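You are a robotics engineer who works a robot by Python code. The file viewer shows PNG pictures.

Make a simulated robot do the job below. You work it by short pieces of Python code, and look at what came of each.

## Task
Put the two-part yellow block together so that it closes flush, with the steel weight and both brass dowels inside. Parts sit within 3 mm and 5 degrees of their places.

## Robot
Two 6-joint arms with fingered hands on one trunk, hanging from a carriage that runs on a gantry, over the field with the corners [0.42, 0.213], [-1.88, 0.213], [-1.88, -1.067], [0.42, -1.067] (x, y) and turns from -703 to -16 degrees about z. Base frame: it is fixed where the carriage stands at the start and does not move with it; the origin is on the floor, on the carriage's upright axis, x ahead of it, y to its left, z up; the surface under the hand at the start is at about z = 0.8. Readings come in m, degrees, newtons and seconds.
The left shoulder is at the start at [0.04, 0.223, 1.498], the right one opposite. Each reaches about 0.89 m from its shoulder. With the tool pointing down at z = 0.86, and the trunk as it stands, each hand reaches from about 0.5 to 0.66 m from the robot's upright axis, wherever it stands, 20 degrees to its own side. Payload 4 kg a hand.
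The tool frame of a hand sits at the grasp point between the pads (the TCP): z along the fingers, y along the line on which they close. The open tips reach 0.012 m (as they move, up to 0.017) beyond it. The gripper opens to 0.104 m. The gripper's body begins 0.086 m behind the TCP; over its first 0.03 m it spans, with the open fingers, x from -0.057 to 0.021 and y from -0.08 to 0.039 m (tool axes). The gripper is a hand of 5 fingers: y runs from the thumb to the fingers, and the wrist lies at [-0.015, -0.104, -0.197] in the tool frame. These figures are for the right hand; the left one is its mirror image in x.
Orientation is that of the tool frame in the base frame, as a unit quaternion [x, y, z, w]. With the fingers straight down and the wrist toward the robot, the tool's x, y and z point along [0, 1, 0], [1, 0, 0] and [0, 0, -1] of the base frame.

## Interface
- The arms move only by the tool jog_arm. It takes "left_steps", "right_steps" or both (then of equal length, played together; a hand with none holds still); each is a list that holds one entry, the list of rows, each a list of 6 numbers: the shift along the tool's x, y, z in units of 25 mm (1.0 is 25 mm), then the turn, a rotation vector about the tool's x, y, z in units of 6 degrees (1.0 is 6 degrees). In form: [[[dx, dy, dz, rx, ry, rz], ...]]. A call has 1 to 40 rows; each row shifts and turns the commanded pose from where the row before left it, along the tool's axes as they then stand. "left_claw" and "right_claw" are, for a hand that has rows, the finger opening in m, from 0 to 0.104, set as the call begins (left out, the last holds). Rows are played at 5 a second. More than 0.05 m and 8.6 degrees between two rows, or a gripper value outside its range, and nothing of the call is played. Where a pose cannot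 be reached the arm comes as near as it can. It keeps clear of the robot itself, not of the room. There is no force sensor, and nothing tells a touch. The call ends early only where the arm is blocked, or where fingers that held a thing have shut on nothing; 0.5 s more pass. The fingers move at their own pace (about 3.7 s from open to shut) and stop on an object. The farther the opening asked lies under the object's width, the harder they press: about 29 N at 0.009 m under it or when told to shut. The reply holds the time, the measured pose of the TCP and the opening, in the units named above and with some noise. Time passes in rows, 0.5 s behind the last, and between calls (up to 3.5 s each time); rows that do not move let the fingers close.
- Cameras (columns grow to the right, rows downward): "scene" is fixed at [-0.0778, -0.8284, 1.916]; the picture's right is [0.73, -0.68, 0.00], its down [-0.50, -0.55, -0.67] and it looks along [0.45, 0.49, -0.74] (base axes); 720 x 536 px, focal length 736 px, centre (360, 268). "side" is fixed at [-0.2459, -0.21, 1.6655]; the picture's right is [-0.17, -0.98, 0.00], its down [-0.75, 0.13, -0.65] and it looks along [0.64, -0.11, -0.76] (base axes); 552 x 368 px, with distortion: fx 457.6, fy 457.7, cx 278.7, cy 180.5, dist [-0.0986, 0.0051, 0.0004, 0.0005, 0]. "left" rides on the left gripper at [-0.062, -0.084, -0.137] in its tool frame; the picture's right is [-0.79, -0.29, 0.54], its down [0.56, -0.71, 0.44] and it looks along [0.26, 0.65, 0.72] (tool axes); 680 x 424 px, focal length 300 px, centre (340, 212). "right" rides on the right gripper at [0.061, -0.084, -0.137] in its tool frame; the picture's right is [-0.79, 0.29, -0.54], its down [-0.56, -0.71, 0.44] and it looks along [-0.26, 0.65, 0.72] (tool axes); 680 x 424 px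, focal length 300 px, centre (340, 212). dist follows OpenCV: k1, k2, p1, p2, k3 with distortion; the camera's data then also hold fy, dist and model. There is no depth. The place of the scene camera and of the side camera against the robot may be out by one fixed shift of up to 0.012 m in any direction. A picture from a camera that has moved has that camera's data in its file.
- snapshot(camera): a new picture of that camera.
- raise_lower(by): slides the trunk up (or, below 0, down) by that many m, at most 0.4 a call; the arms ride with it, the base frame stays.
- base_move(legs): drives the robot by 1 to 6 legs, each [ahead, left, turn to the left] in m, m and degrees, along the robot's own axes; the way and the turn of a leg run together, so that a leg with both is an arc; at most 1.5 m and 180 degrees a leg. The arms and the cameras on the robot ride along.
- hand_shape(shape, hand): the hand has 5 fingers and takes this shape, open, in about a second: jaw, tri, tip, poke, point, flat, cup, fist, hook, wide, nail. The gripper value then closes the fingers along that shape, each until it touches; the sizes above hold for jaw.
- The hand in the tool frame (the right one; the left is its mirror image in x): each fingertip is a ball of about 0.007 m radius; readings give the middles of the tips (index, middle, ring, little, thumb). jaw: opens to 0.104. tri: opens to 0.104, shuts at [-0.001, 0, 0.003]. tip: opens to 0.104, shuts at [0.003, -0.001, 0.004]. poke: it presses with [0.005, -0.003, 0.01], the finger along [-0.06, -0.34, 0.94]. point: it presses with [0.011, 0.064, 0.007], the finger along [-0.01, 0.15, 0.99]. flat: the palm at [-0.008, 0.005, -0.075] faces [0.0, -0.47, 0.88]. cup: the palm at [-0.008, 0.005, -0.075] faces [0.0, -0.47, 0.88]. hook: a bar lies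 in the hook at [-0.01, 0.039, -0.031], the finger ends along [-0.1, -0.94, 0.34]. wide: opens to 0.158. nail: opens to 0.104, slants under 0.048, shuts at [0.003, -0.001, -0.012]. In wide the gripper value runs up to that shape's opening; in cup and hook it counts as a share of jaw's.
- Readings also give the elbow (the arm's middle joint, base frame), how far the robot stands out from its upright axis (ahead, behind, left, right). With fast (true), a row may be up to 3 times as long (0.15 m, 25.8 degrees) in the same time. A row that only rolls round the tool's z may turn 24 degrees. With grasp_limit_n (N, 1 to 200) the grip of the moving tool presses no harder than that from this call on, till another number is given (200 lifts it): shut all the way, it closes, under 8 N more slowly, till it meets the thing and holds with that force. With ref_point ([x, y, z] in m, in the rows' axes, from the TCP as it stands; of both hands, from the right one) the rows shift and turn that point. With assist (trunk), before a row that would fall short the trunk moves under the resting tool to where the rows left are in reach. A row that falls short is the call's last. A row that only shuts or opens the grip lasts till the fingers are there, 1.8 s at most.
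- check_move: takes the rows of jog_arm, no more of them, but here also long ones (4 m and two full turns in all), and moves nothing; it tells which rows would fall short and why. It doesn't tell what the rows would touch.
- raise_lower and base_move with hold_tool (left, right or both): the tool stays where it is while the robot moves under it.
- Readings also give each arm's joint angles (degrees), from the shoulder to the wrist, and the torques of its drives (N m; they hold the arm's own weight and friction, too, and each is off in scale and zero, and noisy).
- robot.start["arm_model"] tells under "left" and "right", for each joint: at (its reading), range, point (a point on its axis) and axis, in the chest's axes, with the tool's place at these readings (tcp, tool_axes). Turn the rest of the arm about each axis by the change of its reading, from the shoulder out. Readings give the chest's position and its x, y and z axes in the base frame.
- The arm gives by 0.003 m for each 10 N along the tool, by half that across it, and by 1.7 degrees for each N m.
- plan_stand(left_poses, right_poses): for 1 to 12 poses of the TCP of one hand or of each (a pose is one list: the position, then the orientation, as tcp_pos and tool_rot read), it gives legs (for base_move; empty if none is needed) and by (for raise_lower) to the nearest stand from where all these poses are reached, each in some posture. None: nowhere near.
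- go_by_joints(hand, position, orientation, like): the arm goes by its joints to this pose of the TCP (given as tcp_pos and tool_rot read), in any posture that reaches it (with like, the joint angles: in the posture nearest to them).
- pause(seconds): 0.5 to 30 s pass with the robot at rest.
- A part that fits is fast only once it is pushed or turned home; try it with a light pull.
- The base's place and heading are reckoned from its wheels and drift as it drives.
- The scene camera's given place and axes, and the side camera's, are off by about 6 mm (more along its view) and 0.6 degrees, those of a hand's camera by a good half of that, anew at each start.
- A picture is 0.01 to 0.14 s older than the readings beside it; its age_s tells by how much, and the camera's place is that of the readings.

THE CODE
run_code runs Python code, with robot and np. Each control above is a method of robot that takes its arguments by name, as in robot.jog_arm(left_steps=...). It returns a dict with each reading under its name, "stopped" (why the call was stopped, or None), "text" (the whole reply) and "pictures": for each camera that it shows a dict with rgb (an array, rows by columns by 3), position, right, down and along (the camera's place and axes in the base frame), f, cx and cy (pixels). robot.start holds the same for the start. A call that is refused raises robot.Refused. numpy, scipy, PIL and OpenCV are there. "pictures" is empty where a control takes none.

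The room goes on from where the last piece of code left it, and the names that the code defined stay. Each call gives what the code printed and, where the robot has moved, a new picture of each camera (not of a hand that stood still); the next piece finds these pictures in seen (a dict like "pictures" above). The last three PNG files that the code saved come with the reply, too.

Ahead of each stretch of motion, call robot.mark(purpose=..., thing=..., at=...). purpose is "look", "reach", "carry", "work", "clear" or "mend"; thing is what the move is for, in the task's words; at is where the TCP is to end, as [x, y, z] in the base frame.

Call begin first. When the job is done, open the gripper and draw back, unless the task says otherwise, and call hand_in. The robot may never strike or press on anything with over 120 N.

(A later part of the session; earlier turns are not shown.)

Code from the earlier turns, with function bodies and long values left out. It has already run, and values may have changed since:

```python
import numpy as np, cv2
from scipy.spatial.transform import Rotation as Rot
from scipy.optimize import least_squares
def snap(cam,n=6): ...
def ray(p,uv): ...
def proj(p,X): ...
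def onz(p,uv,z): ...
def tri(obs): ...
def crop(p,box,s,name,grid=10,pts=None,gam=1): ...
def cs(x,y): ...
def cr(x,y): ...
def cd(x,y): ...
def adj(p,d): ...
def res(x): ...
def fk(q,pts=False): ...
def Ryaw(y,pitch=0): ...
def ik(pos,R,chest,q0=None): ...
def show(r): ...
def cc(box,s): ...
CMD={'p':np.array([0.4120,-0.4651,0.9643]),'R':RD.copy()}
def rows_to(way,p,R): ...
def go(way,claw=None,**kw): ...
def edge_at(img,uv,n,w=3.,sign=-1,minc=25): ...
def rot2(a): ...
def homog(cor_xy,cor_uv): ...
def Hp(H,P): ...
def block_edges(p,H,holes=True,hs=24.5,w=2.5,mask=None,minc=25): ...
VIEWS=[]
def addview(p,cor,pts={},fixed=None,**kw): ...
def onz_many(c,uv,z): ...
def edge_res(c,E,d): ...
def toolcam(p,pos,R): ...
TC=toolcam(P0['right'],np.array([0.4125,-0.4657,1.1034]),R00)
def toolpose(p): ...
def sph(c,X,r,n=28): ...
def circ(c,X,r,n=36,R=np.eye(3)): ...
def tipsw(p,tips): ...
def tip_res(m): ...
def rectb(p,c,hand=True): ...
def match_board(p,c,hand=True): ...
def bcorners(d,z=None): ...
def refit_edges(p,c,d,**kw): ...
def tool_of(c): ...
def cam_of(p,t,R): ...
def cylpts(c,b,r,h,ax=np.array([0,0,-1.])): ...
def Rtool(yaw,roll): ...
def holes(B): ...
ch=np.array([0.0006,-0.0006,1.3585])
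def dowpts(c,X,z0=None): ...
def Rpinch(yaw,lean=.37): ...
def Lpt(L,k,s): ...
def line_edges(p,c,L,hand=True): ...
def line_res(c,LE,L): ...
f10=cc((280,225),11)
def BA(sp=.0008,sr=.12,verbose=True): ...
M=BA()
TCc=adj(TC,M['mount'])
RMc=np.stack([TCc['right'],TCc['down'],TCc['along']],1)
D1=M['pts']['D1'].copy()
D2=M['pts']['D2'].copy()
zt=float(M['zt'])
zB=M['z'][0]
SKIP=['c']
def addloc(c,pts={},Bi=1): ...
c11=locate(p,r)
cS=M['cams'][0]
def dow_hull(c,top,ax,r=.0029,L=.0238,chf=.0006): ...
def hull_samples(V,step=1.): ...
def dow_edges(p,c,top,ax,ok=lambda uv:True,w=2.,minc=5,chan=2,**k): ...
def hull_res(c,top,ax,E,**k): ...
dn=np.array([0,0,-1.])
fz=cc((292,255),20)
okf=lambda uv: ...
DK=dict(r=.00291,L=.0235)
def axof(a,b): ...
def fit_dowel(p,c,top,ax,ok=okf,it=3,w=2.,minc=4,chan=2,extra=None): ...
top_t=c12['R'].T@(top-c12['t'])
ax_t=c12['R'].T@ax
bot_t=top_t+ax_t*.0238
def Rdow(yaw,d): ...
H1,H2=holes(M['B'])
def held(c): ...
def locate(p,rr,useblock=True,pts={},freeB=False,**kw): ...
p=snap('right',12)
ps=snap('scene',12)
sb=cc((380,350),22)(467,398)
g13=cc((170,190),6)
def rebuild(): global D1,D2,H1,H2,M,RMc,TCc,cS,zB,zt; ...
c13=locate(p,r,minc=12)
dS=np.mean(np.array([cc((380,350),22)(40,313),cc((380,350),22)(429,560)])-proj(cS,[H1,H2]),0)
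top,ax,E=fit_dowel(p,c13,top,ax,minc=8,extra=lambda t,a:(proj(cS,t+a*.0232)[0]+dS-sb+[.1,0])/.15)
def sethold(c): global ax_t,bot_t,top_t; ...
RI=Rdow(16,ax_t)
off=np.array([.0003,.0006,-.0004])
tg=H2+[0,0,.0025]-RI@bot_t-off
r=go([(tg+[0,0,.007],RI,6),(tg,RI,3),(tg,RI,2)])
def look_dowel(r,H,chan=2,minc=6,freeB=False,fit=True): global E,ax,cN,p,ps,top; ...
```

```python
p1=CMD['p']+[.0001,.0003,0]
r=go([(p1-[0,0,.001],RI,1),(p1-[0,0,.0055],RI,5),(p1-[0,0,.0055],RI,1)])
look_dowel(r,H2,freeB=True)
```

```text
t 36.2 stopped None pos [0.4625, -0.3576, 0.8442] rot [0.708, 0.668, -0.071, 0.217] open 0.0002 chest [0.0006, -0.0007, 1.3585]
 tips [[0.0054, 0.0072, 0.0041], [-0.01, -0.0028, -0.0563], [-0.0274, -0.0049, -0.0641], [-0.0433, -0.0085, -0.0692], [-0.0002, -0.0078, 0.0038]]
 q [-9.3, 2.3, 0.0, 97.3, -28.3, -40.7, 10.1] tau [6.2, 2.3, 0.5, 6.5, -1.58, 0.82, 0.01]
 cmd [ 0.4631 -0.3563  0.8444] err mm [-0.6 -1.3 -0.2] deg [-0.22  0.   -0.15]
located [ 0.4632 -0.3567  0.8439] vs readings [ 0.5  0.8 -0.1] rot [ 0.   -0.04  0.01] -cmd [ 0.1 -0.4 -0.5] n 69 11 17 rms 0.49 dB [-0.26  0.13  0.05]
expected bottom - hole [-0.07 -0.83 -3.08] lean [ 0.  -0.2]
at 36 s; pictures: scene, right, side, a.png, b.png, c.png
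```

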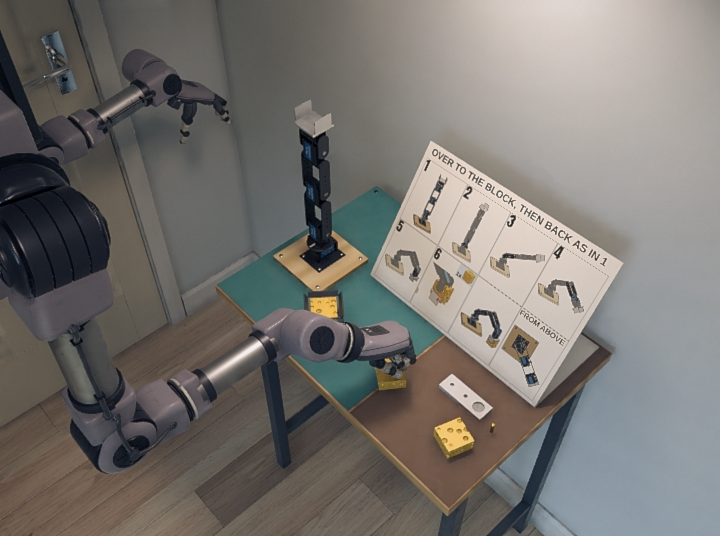

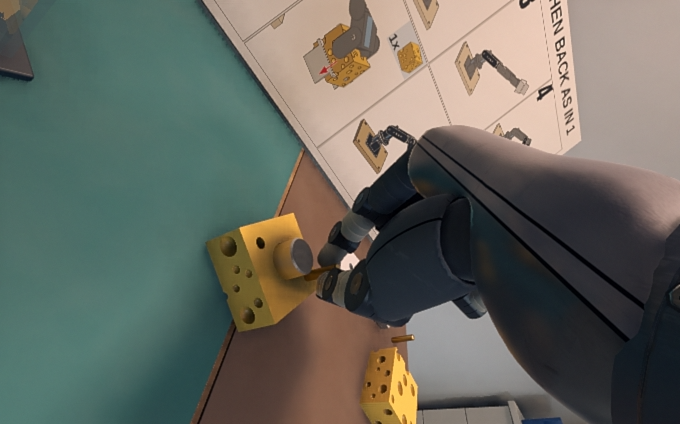

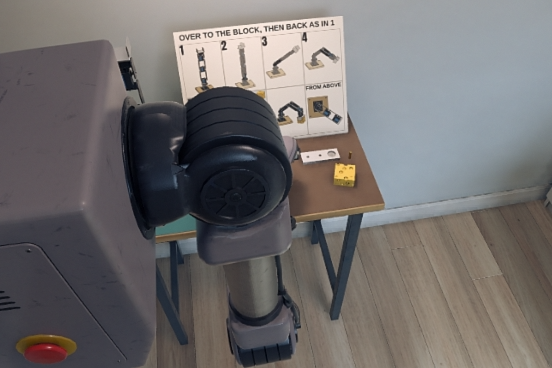

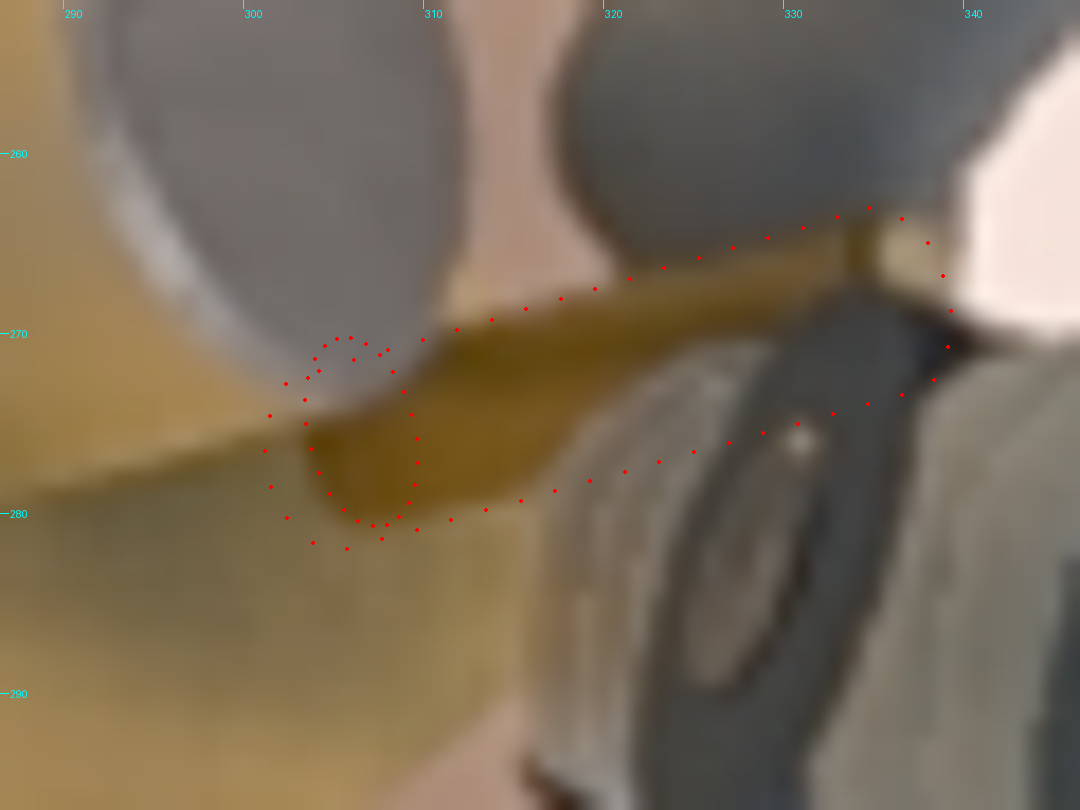

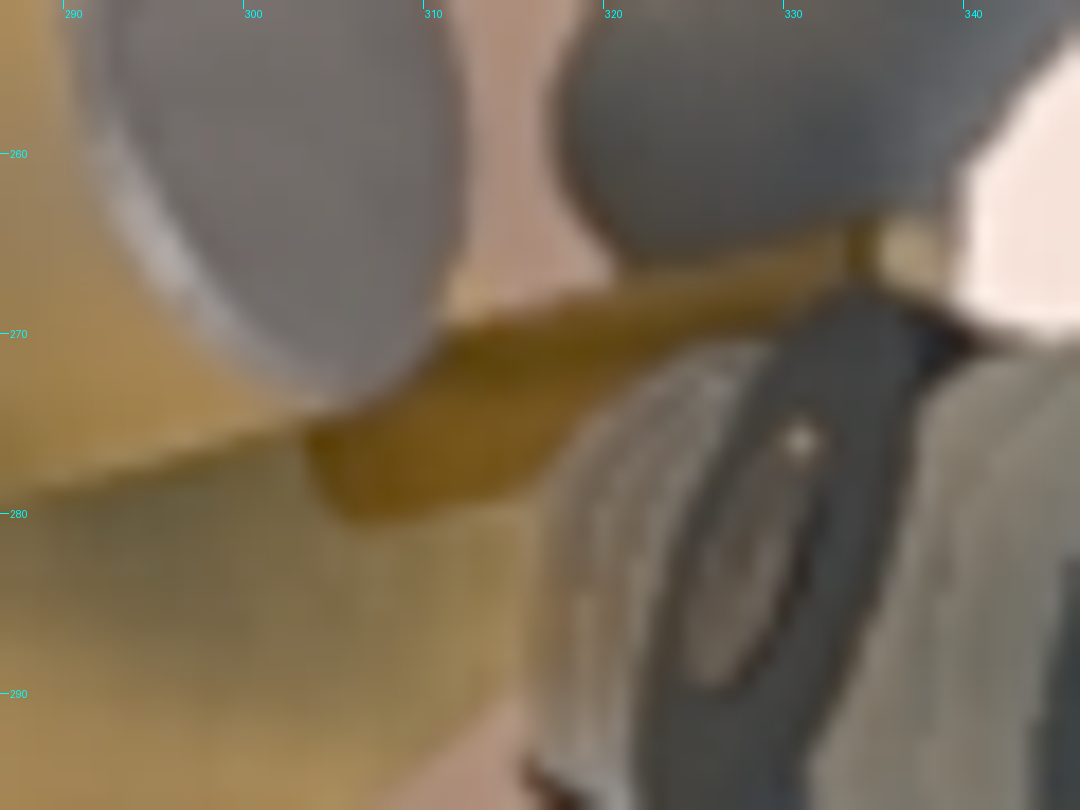

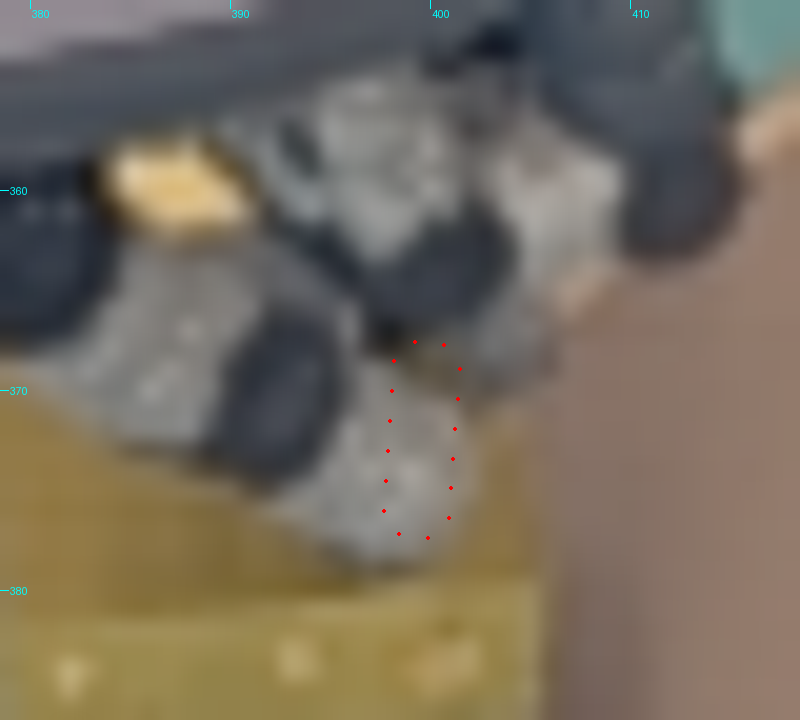

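```python
p1=CMD['p']+[-.0001,.0007,-.0042]
r=go([(p1,RI,4)])
robot.mark(purpose='clear',thing='first brass dowel',at=list(map(float,p1+[0,0,.03])))
r=go([(p1,RI,2)],claw=0.018)
look_dowel(r,H2,freeB=True)
Hn=holes(cN['B'])[1]
crop(p,(287,252,347,297),18,'a.png',pts=np.vstack([circ(cN,Hn+[0,0,.0117],.0025,16),circ(cN,Hn,.0031,24)]),gam=.6)
```

```text
t 37.2 stopped None pos [0.4651, -0.3548, 0.839] rot [0.709, 0.668, -0.07, 0.218] open 0.0002 chest [0.0006, -0.0007, 1.3585]
 tips [[0.0054, 0.0072, 0.0041], [-0.01, -0.0028, -0.0563], [-0.0274, -0.0049, -0.0641], [-0.0433, -0.0085, -0.0692], [-0.0002, -0.0078, 0.0038]]
 q [-9.2, 2.0, 0.0, 96.3, -29.1, -40.0, 10.8] tau [6.19, 1.3, 0.54, 6.43, -1.63, 0.85, 0.0]
 cmd [ 0.463  -0.3556  0.8402] err mm [ 2.1  0.8 -1.2] deg [-0.2  -0.17 -0.2 ]
t 38.9 stopped None pos [0.4651, -0.3547, 0.839] rot [0.709, 0.668, -0.07, 0.218] open 0.0162 chest [0.0006, -0.0007, 1.3585]
 tips [[0.0069, 0.0152, 0.0045], [-0.0104, -0.0041, -0.0478], [-0.0253, -0.0068, -0.0567], [-0.0414, -0.0106, -0.0621], [0.0002, -0.017, 0.0034]]
 q [-9.2, 2.0, 0.0, 96.3, -29.1, -40.0, 10.7] tau [5.76, 1.93, 0.59, 6.52, -1.6, 0.81, 0.0]
 cmd [ 0.463  -0.3556  0.8402] err mm [ 2.1  0.9 -1.2] deg [-0.2  -0.17 -0.2 ]
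located [ 0.4643 -0.3547  0.8396] vs readings [-0.6 -0.2  0.4] rot [-0.    0.06  0.01] -cmd [ 1.3  0.9 -0.5] n 48 11 16 rms 0.77 dB [0.56 0.75 0.76]
expected bottom - hole [ 1.03  1.17 -7.34] lean [ 0.  -0.2]
at 39 s; pictures: scene, right, side, b.png, c.png, a.png
```

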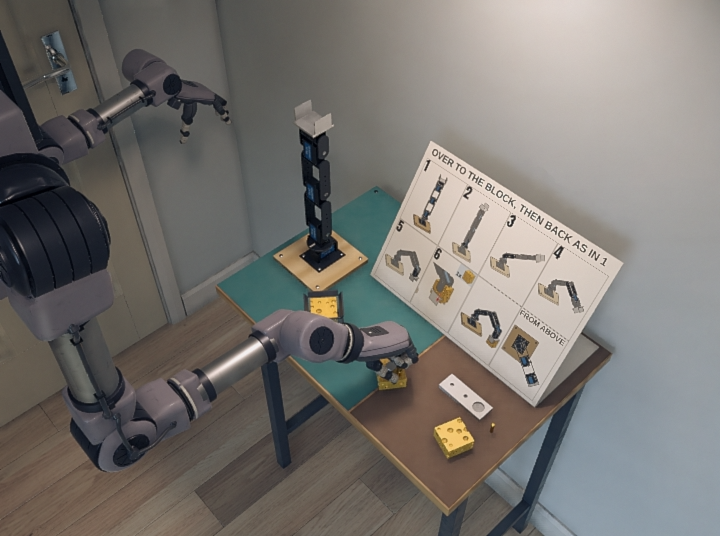

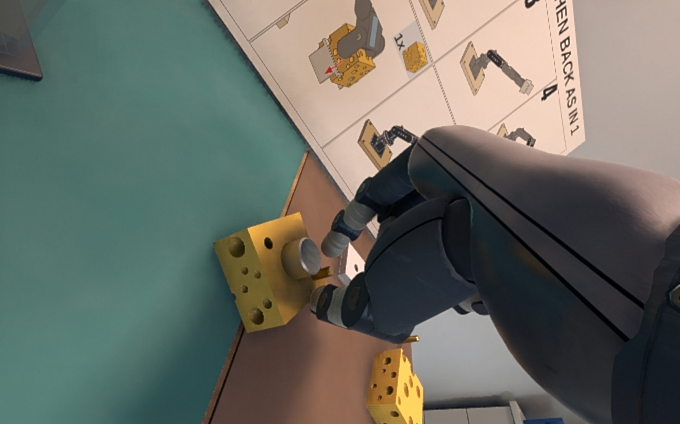

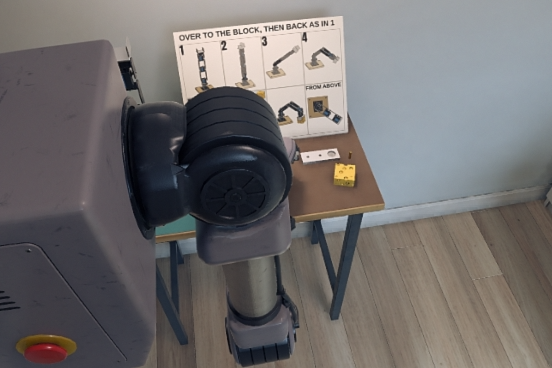

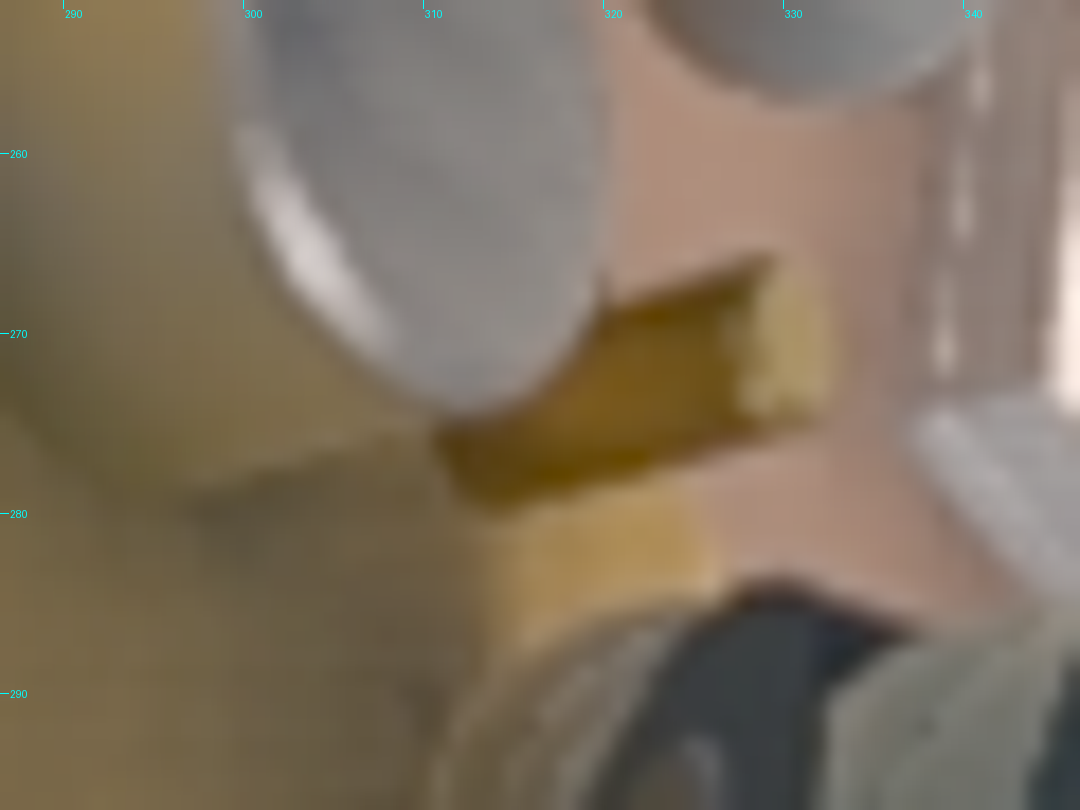

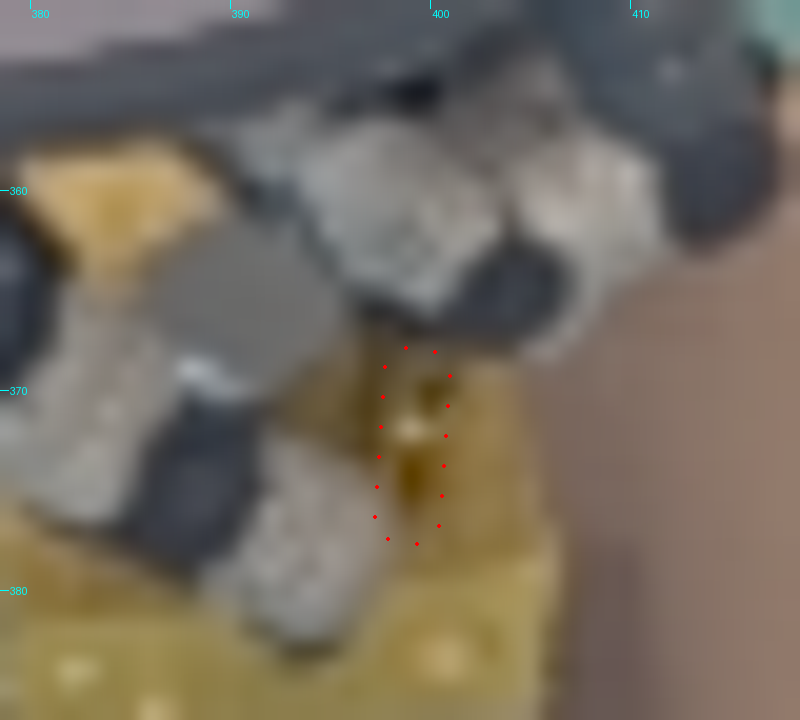

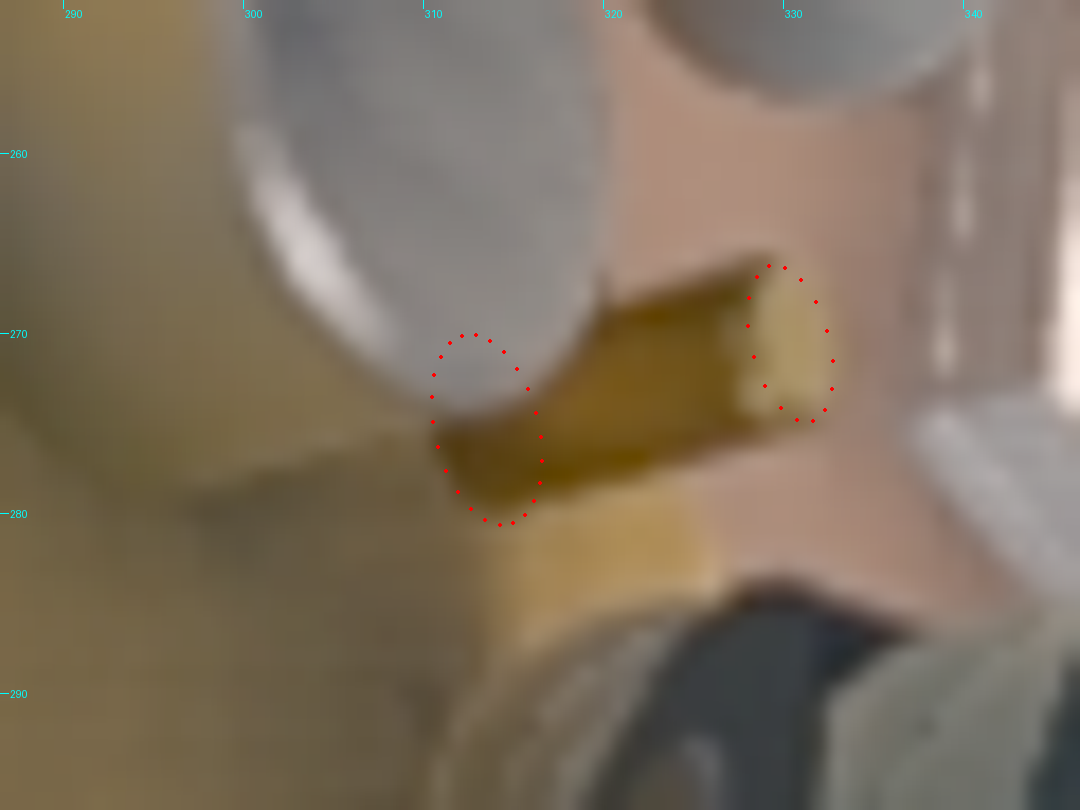

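```python
M['B']=cN['B'].copy(); H1,H2=holes(M['B'])
PIN=np.array([0.0031,0.0002,0.0035])
d2=np.array([.37,-.195,.908]); d2/=np.linalg.norm(d2)
R2=Rdow(-30,d2); tg=D2-[0,0,.005]-R2@PIN; off=np.array([.0005,.0005,-.0005])
q,e=ik(tg,R2,ch,[0,15,0,100,10,-60,3]); print(q.round(0),e)
p0=CMD['p'].copy()
w1=[(p0+[0,0,.012],RI,2),(p0+[0,-.003,.03],RI,1)]
w2=[(tg-off+[-.003,.012,.045],R2,9),(tg-off+[0,0,.03],R2,1),(tg-off+[0,0,.016],R2,2),(tg-off+[0,0,.016],R2,1)]
ck=robot.check_move(right_steps=[rows_to(w1+w2+[(tg,R2,2)],p0,CMD['R'])[0]])['text']; print(ck)
assert ck.startswith('every row')
robot.mark(purpose='reach',thing='second brass dowel',at=list(map(float,tg)))
r=go(w1+w2)
p=snap('right',8); c14=locate(p,r,useblock=False); print('pinch - dowel top',((c14['t']+c14['R']@PIN-D2)*1e3).round(2))
crop(p,(180,190,380,400),5,'a.png',pts=np.vstack([hull_samples(dow_hull(c14,D2,dn,**DK)[0],3)[0],proj(c14,[M['pts'][k] for k in('Ph1','Ph2','P1','P2','P3','P4','Pc','T1','T2','T3','T4')])]),gam=.8)
```

```text
[ 16.  14.   0.  58. -41. -59.  57.] 5.714421289223453e-12
every row is in reach
right fingertips at the last pose, as now bent (base frame): [[0.525, -0.539, 0.818], [0.508, -0.515, 0.869], [0.495, -0.519, 0.882], [0.483, -0.524, 0.893], [0.499, -0.52, 0.817]]
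t 42.2 stopped None pos [0.5097, -0.5303, 0.8379] rot [0.914, 0.343, -0.143, 0.161] open 0.0162 chest [0.0006, -0.0007, 1.3585]
 tips [[0.0069, 0.0152, 0.0045], [-0.0104, -0.0041, -0.0478], [-0.0253, -0.0068, -0.0567], [-0.0414, -0.0106, -0.0621], [0.0002, -0.017, 0.0034]]
 q [15.5, 14.1, 0.0, 62.0, -39.7, -61.1, 54.6] tau [12.21, 6.29, 0.53, 5.99, -1.97, 0.28, 0.05]
 cmd [ 0.5088 -0.5315  0.8394] err mm [ 0.9  1.2 -1.5] deg [-0.14  0.04  0.21]
located [ 0.5084 -0.53    0.8383] vs readings [0. 0. 0.] rot [0. 0. 0.] -cmd [-0.4  1.5 -1.1] n 0 0 0 rms 0.0 dB [0. 0. 0.]
pinch - dowel top [-0.88  1.02 10.39]
at 42 s; pictures: scene, right, side, a.png
```

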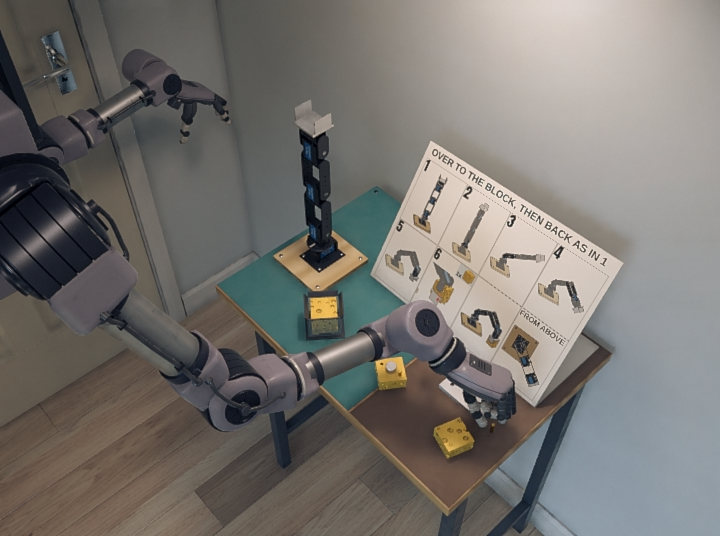

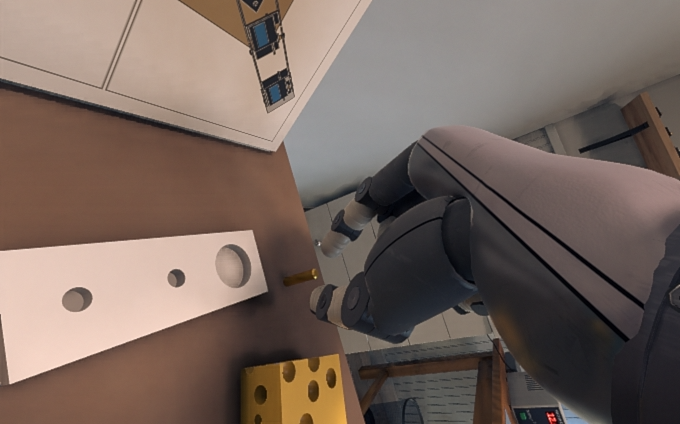

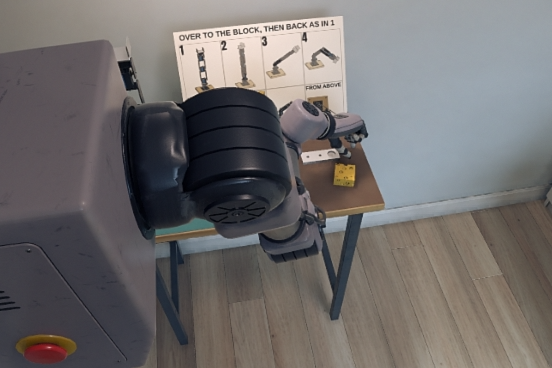

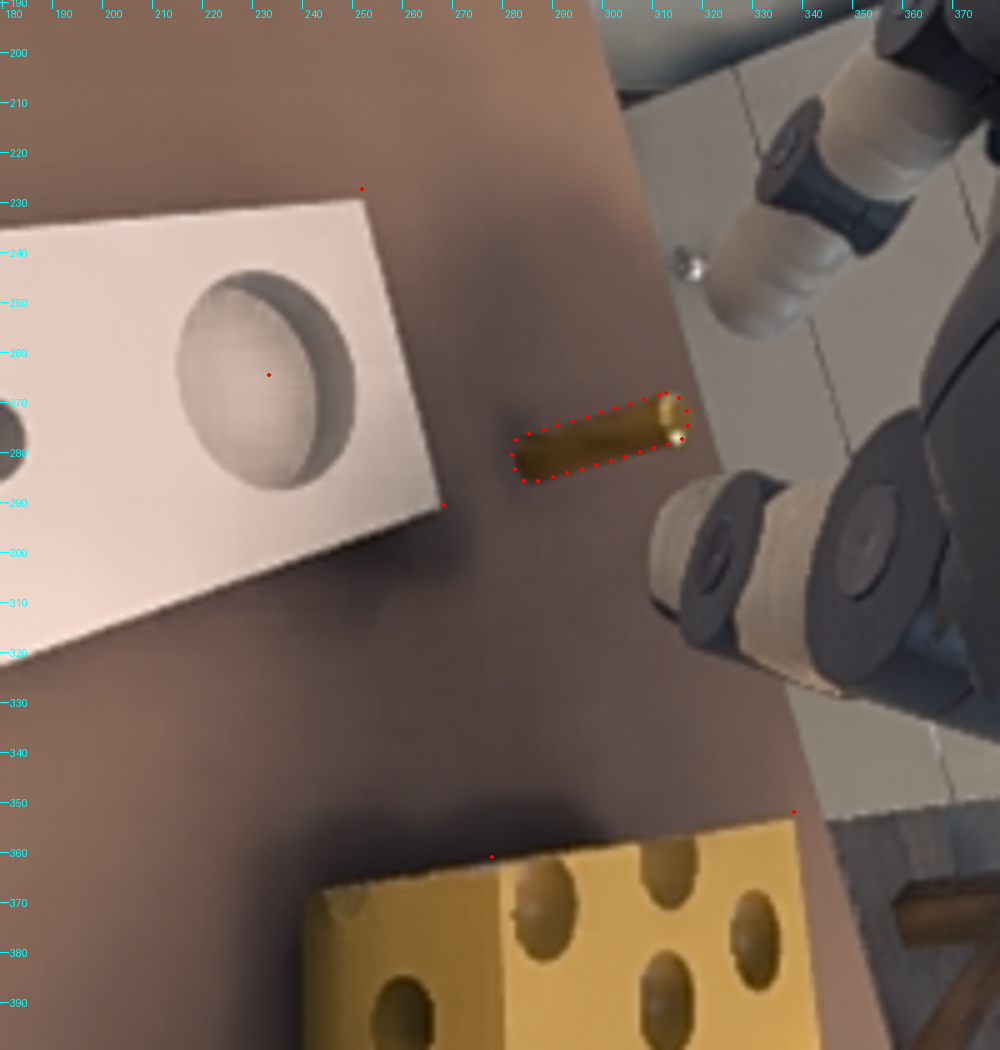

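```python
g14=cc((180,190),5)
def ell_center(p,c,X,r,sign=1,w=3):
    img=p['rgb'][...,0].astype(float); U=circ(c,X,r,40); ce=proj(c,X)[0]; Q=[]
    for i in range(40):
        t=U[(i+1)%40]-U[i-1];t/=np.linalg.norm(t);n=np.array([t[1],-t[0]]); n*=np.sign(n@(U[i]-ce))
        e=edge_at(img,U[i],n,w,sign=sign,minc=5)
        if e is not None: Q.append(onz(c,e,X[2])[:2])
    Q=np.array(Q); s=least_squares(lambda x:(np.linalg.norm(Q-x[:2],axis=1)-x[2])*1e4,np.r_[X[:2],r],loss='soft_l1'); print(len(Q),s.x)
    return proj(c,np.r_[s.x[:2],X[2]])[0]
pts={k:ell_center(p,c14,M['pts'][k],rr) for k,rr in(('Ph1',.0035),('Ph2',.0035),('Pc',.0105))}
pts.update(P3=g14(363,198),P4=g14(443,507),T2=g14(497,866),T3=g14(795,818),T2b=g14(305,893),D2=g14(677,417))
addloc(c14,pts); rebuild()
t,R=tool_of(M['cams'][-1]); print('pinch - dowel top',((t+R@PIN-D2)*1e3).round(2)); cR=M['cams'][-1]
print({k:(proj(cR,M['pts'][k])[0]-u).round(1) for k,u in pts.items()})
# plate edge model
PLE=[]
for k,rr,n in(('Ph1',.0035,16),('Ph2',.0035,16),('Pc',.0105,30)):
    for a in np.arange(n)*2*np.pi/n: N=np.array([np.cos(a),np.sin(a),0]); PLE.append((M['pts'][k]+rr*N,-N))
pc=np.mean([M['pts'][k] for k in('P1','P2','P3','P4')],0)
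for a,b,n in(('P2','P3',20),('P3','P4',12),('P4','P1',20)):
    A,B=M['pts'][a],M['pts'][b]; N=np.cross(B-A,[0,0,1]);N/=np.linalg.norm(N);N*=np.sign(N@(A-pc))
    for s in np.linspace(.08,.92,n): PLE.append((A+s*(B-A),N))
def find_edges(p,c,EM,w=3.5,minc=5):
    img=p['rgb'][...,0].astype(float); o=[]
    for X,N in EM:
        uv=proj(c,X)[0]
        if not(8<uv[0]<670 and 8<uv[1]<415): continue
        t=proj(c,X+1e-4*np.cross(N,[0,0,1]))[0]-uv;t/=np.linalg.norm(t);n=np.array([t[1],-t[0]]);n*=np.sign(n@(proj(c,X+1e-4*N)[0]-uv))
        e=edge_at(img,uv,n,w,minc=minc)
        if e is not None:o.append((X,N,e,n))
    return o
PLE=[(onz(cR,e,X[2]),N) for X,N,e,n in find_edges(p,cR,PLE,2.5)]; print(len(PLE))
def locate_plate(p,rr):
    t0=(toolpose(p)[0]+np.array(rr['right_tcp_pos']))/2; R0=Rot.from_matrix([toolpose(p)[1],Rot.from_quat(rr['right_tool_rot']).as_matrix()]).mean().as_matrix()
    def mk(x): return cam_of(p,t0+x[:3],Rot.from_rotvec(x[3:6]).as_matrix()@R0)
    x=np.zeros(6)
    for w in(4.5,2):
        o=find_edges(p,mk(x),PLE,w); X,N,e,n=[np.array(a) for a in zip(*o)]
        s=least_squares(lambda x:np.r_[((proj(mk(x),X)-e)*n).sum(1)/.3,x[:3]/.0007,np.degrees(x[3:])/.1],x,x_scale='jac',loss='soft_l1'); x=s.x
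    c=mk(x); c['t'],c['R']=tool_of(c); c['raw']=p
    print('located',c['t'].round(4),'vs readings',(x[:3]*1e3).round(1),np.degrees(x[3:]).round(2),'-cmd',((c['t']-rr['cmd'][0])*1e3).round(1),len(o),np.std(s.fun).round(2)); return c
```

```text
30 [ 0.52679377 -0.42510508  0.00367372]
40 [ 0.52678196 -0.45689581  0.00362491]
40 [ 0.52680204 -0.48667995  0.0107605 ]
cost 231.50333159764742 2429 mount [ 0.98  1.08 -0.95 -0.16 -0.18 -0.27] sd [0.26 0.3  0.58 0.07 0.05 0.07]
Bs [[ 0.4644 -0.3362 48.2432]
 [ 0.4611 -0.335  54.396 ]]; hs 24.2603; rc 10.2337; rh 3.0482; h1 [13.9557 14.0039]; h2 [-13.9558 -13.9862]; bias 0.2447; z [0.8244 0.8091 0.8236 0.8237]; zt 0.8002; L [-0.3347 -0.0013  0.3583  0.0021  0.7991]; dr [ 0.0002 -0.0002  0.0009]; dp [ 0.0003  0.0005 -0.0008]; D1 [ 0.4018 -0.3733  0.8236]; D2 [ 0.5113 -0.5309  0.8236]; T1 [ 0.4342 -0.4685  0.8244]; T2 [ 0.4803 -0.4837  0.8244]; T3 [ 0.4648 -0.5304  0.8244]; T4 [ 0.4184 -0.515   0.8244]; W [ 0.3924 -0.4325  0.8237]; 
2 [ 0.01  0.02 -0.25 -0.02  0.05 -0.06] tcp [ 0.4123 -0.4654  1.1037] board 0.06 lines 0.14 -cmd 
3 [ 0.65  0.36  0.34  0.11  0.05 -0.02] tcp [ 0.4121 -0.465   0.9642] board 0.05 lines 0.06 -cmd 
4 [ 0.67  0.48 -0.16  0.16 -0.03  0.  ] tcp [ 0.3957 -0.4272  0.8641] board 0.06 lines 0.07 -cmd (array([ 0.7,  0.8, -0.9]), array([0.06, 0.  , 0.03]))
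5 [ 1.3  -0.24  0.63  0.16 -0.    0.09] tcp [ 0.3924 -0.4323  0.8178] board 0.03 lines 0.12 -cmd (array([-0.4,  0.3, -1.9]), array([ 0.06, -0.04,  0.03]))
6 [ 0.17  0.1  -0.33  0.11  0.15  0.02] tcp [ 0.4646 -0.3351  0.8488] board 0.07 lines 0.11 -cmd (array([ 0.4,  0.7, -1.6]), array([-0.04, -0.07,  0.07]))
7 [-0.42 -0.17  1.36  0.05  0.01  0.07] tcp [ 0.4629 -0.3367  0.8446] board 0.14 lines 0.09 -cmd (array([ 0.5,  0. , -1.4]), array([-0.01, -0.05,  0.05]))
8 [ 1.02  0.71 -0.26  0.02  0.03  0.05] tcp [ 0.4054 -0.3741  0.8493] board 0.11 lines 0.16 -cmd (array([ 0.6, -0.3, -0.6]), array([ 0.04, -0.07,  0.23]))
9 [-0.23  0.79  0.61  0.04 -0.05  0.01] tcp [ 0.4022 -0.3746  0.8264] board 0.06 lines 0.04 -cmd (array([0.1, 0.8, 0. ]), array([0.02, 0.05, 0.01]))
10 [-0.51 -0.49 -0.23  0.08  0.   -0.04] tcp [ 0.4028 -0.3755  0.8226] board 0.11 lines 0.05 -cmd (array([0.7, 0.5, 0. ]), array([0.01, 0.07, 0.  ]))
11 [-0.49 -1.51  0.53 -0.02  0.07 -0.06] tcp [ 0.463  -0.3532  0.8655] board 0.07 lines 0.44 -cmd 
numpy/_core/_methods.py:222: RuntimeWarning: Degrees of freedom <= 0 for slice
  ret = _var(a, axis=axis, dtype=dtype, out=out, ddof=ddof,
numpy/_core/_methods.py:180: RuntimeWarning: invalid value encountered in divide
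  arrmean = um.true_divide(arrmean, div, out=arrmean,
numpy/_core/_methods.py:214: RuntimeWarning: invalid value encountered in scalar divide
  ret = ret.dtype.type(ret / rcount)
numpy/_core/fromnumeric.py:3860: RuntimeWarning: Mean of empty slice.
  return _methods._mean(a, axis=axis, dtype=dtype,
numpy/_core/_methods.py:144: RuntimeWarning: invalid value encountered in scalar divide
  ret = ret.dtype.type(ret / rcount)
12 [-0.35 -1.54  0.28  0.05 -0.06  0.02] tcp [ 0.5088 -0.5297  0.8386] board nan lines nan -cmd (array([ 0.1,  1.8, -0.7]), array([-0.07,  0.  ,  0.1 ]))
pinch - dowel top [-0.57  1.46 10.74]
{'Ph1': array([-0.1,  0. ]), 'Ph2': array([-0. ,  0.1]), 'Pc': array([-0. ,  0.1]), 'P3': array([ 0.1, -0.1]), 'P4': array([0.2, 0.1]), 'T2': array([ 0.1, -0.1]), 'T3': array([ 0.1, -0.2]), 'T2b': array([-0.4, -0.1]), 'D2': array([0.1, 0.2])}
114
at 42 s; pictures: none, as the robot has not moved
```

```python
import warnings; warnings.filterwarnings('ignore')
e=D2-[0,0,.005]-(t+R@PIN); p1=CMD['p']+e+[-.0001,.0005,0]
r=go([(p1+[0,0,.009],R2,2),(p1+[0,0,.002],R2,2),(p1,R2,2),(p1,R2,1)])
p=snap('right',8); c15=locate_plate(p,r); print('pinch - dowel top',((c15['t']+c15['R']@PIN-D2)*1e3).round(2))
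crop(p,(280,225,380,375),7,'a.png',pts=np.vstack([hull_samples(dow_hull(c15,D2,dn,**DK)[0],3)[0],proj(TCc,PIN)]),gam=.7)
ps=snap('scene',8)
crop(ps,(465,405,515,445),18,'b.png',pts=np.vstack([proj(cS,[D2])]+[sph(cS,c15['t']+c15['R']@np.array(r['right_fingertips'][i]),.007,12) for i in(0,4)]),gam=.7)
```

```text
t 43.7 stopped None pos [0.5115, -0.5322, 0.8237] rot [0.915, 0.342, -0.143, 0.161] open 0.0162 chest [0.0006, -0.0007, 1.3585]
 tips [[0.0069, 0.0152, 0.0045], [-0.0104, -0.0041, -0.0478], [-0.0253, -0.0068, -0.0567], [-0.0414, -0.0106, -0.0621], [0.0002, -0.017, 0.0034]]
 q [16.4, 13.9, 0.0, 57.7, -41.3, -58.4, 57.2] tau [11.8, 6.89, 0.62, 5.67, -1.86, 0.24, 0.01]
 cmd [ 0.5092 -0.5325  0.8236] err mm [2.3 0.3 0.1] deg [-0.14  0.01  0.06]
located [ 0.5101 -0.5314  0.8232] vs readings [0.3 0.1 0. ] [ 0.11 -0.02  0.14] -cmd [ 0.8  1.1 -0.4] 114 0.38
pinch - dowel top [ 0.65 -0.18 -4.68]
at 44 s; pictures: scene, right, side, a.png, b.png
```

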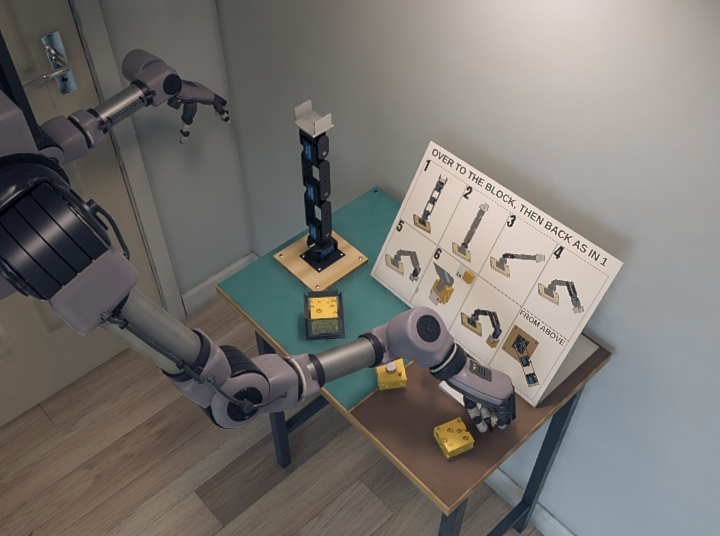

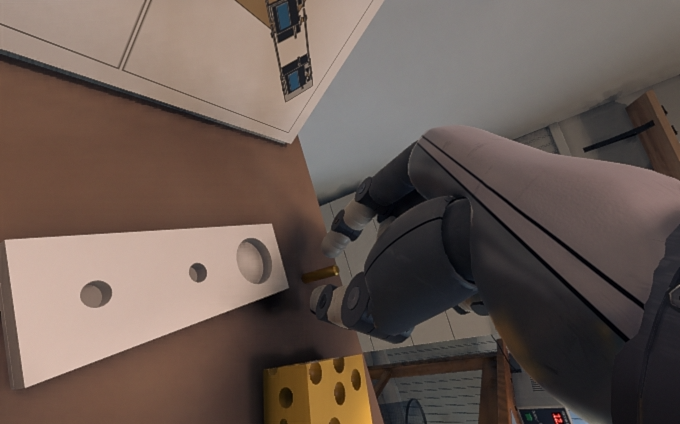

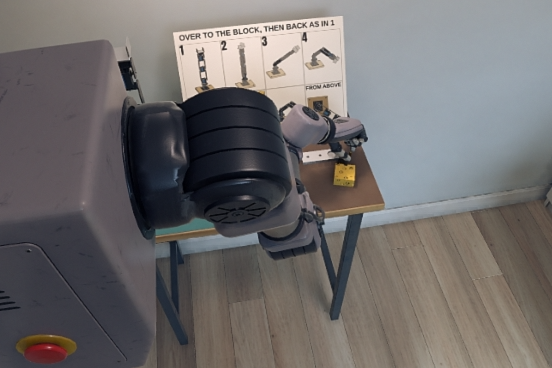

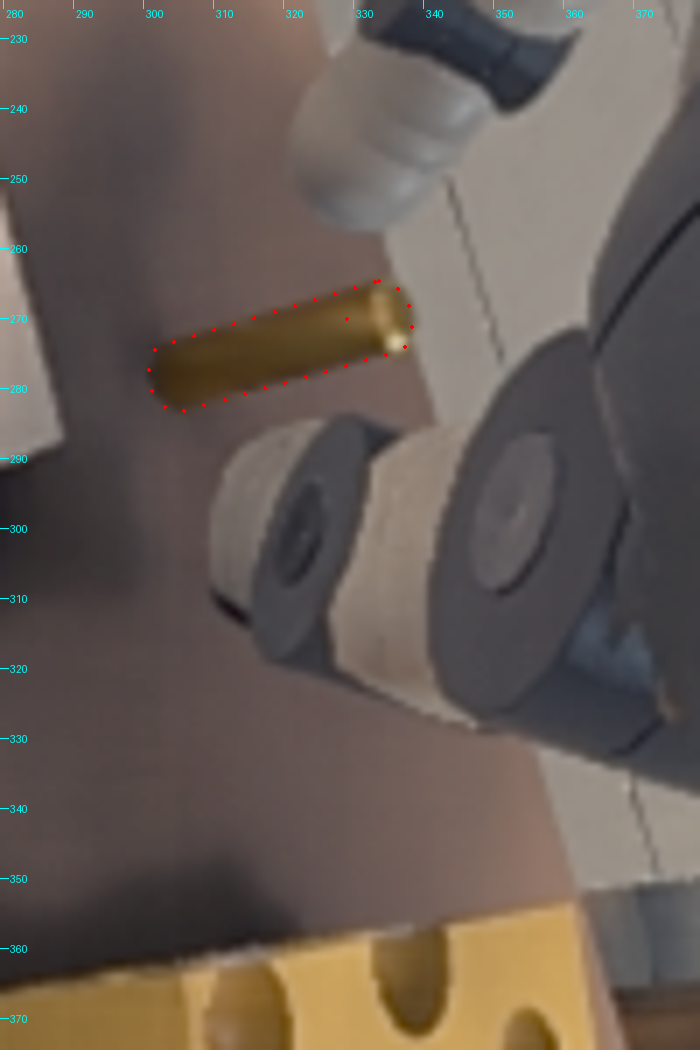

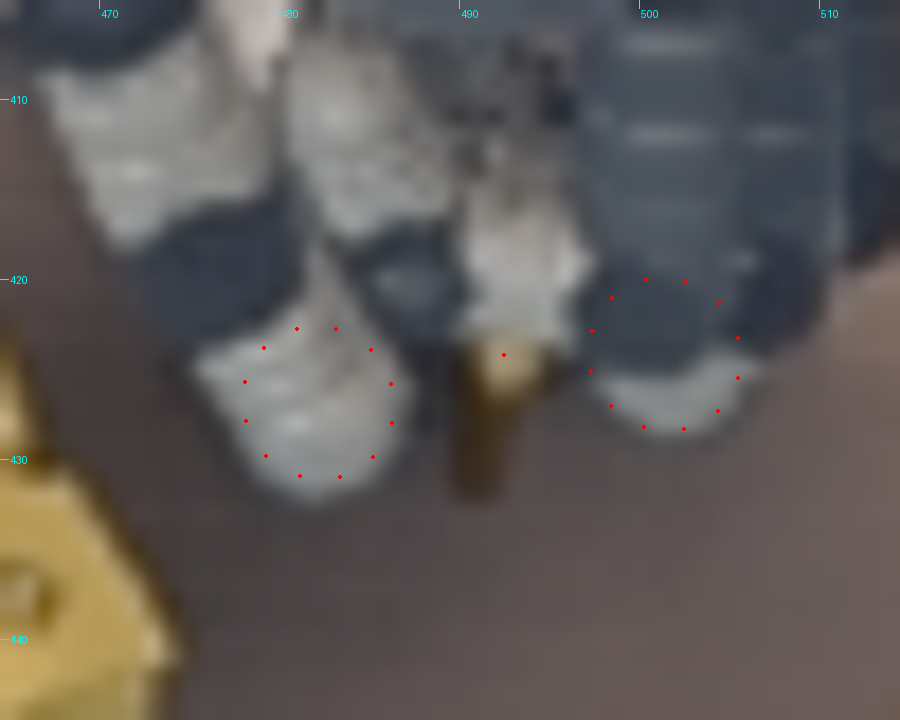

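```python
p1=CMD['p']+[-.0006,.0001,-.0002]
r=go([(p1,R2,1),(p1,R2,6)],claw=0.0,grasp_limit_n=5)
p=snap('right',4); crop(p,(292,255,348,295),14,'a.png',gam=.6)
robot.mark(purpose='carry',thing='second brass dowel',at=list(map(float,H1+[-.002,-.002,.016])))
r=go([(p1+[0,0,.008],R2,2),(p1+[0,0,.032],R2,3)])
p=snap('right',12); ps=snap('scene',12); c16=locate_plate(p,r)
crop(p,(292,255,348,295),20,'b.png',pts=hull_samples(dow_hull(c16,*held(c16),**DK)[0],2)[0],gam=.6)
crop(ps,(475,395,515,435),22,'c.png',pts=hull_samples(dow_hull(cS,*held(c16),**DK)[0],1.5)[0],gam=.7)
```

```text
t 45.7 stopped None pos [0.5115, -0.5324, 0.8238] rot [0.915, 0.342, -0.142, 0.162] open 0.0 chest [0.0006, -0.0007, 1.3585]
 tips [[0.0057, 0.0027, 0.0034], [-0.0109, -0.004, -0.0531], [-0.0256, -0.0055, -0.0617], [-0.0415, -0.0092, -0.0674], [-0.0011, -0.0111, 0.0041]]
 q [16.4, 13.9, 0.0, 57.8, -41.3, -58.4, 57.1] tau [12.38, 6.43, 0.75, 5.7, -1.77, 0.16, 0.01]
 cmd [ 0.5086 -0.5324  0.8234] err mm [ 2.9 -0.   0.4] deg [-0.2  -0.14  0.1 ]
t 47.2 stopped None pos [0.5084, -0.5332, 0.8557] rot [0.915, 0.342, -0.142, 0.162] open 0.0 chest [0.0006, -0.0007, 1.3585]
 tips [[0.0057, 0.0027, 0.0034], [-0.0109, -0.004, -0.0531], [-0.0256, -0.0055, -0.0617], [-0.0415, -0.0092, -0.0674], [-0.0011, -0.0111, 0.0041]]
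 q [15.1, 14.8, 0.0, 65.7, -37.9, -63.4, 52.2] tau [11.67, 6.85, 0.53, 5.85, -1.84, 0.15, -0.04]
 cmd [ 0.5086 -0.5324  0.8554] err mm [-0.2 -0.8  0.3] deg [-0.2  -0.14  0.1 ]
located [ 0.5089 -0.5322  0.8551] vs readings [ 1.1  0.7 -0.1] [ 0.11 -0.01  0.07] -cmd [ 0.3  0.2 -0.3] 113 0.4
at 47 s; pictures: scene, right, side, a.png, b.png, c.png
```

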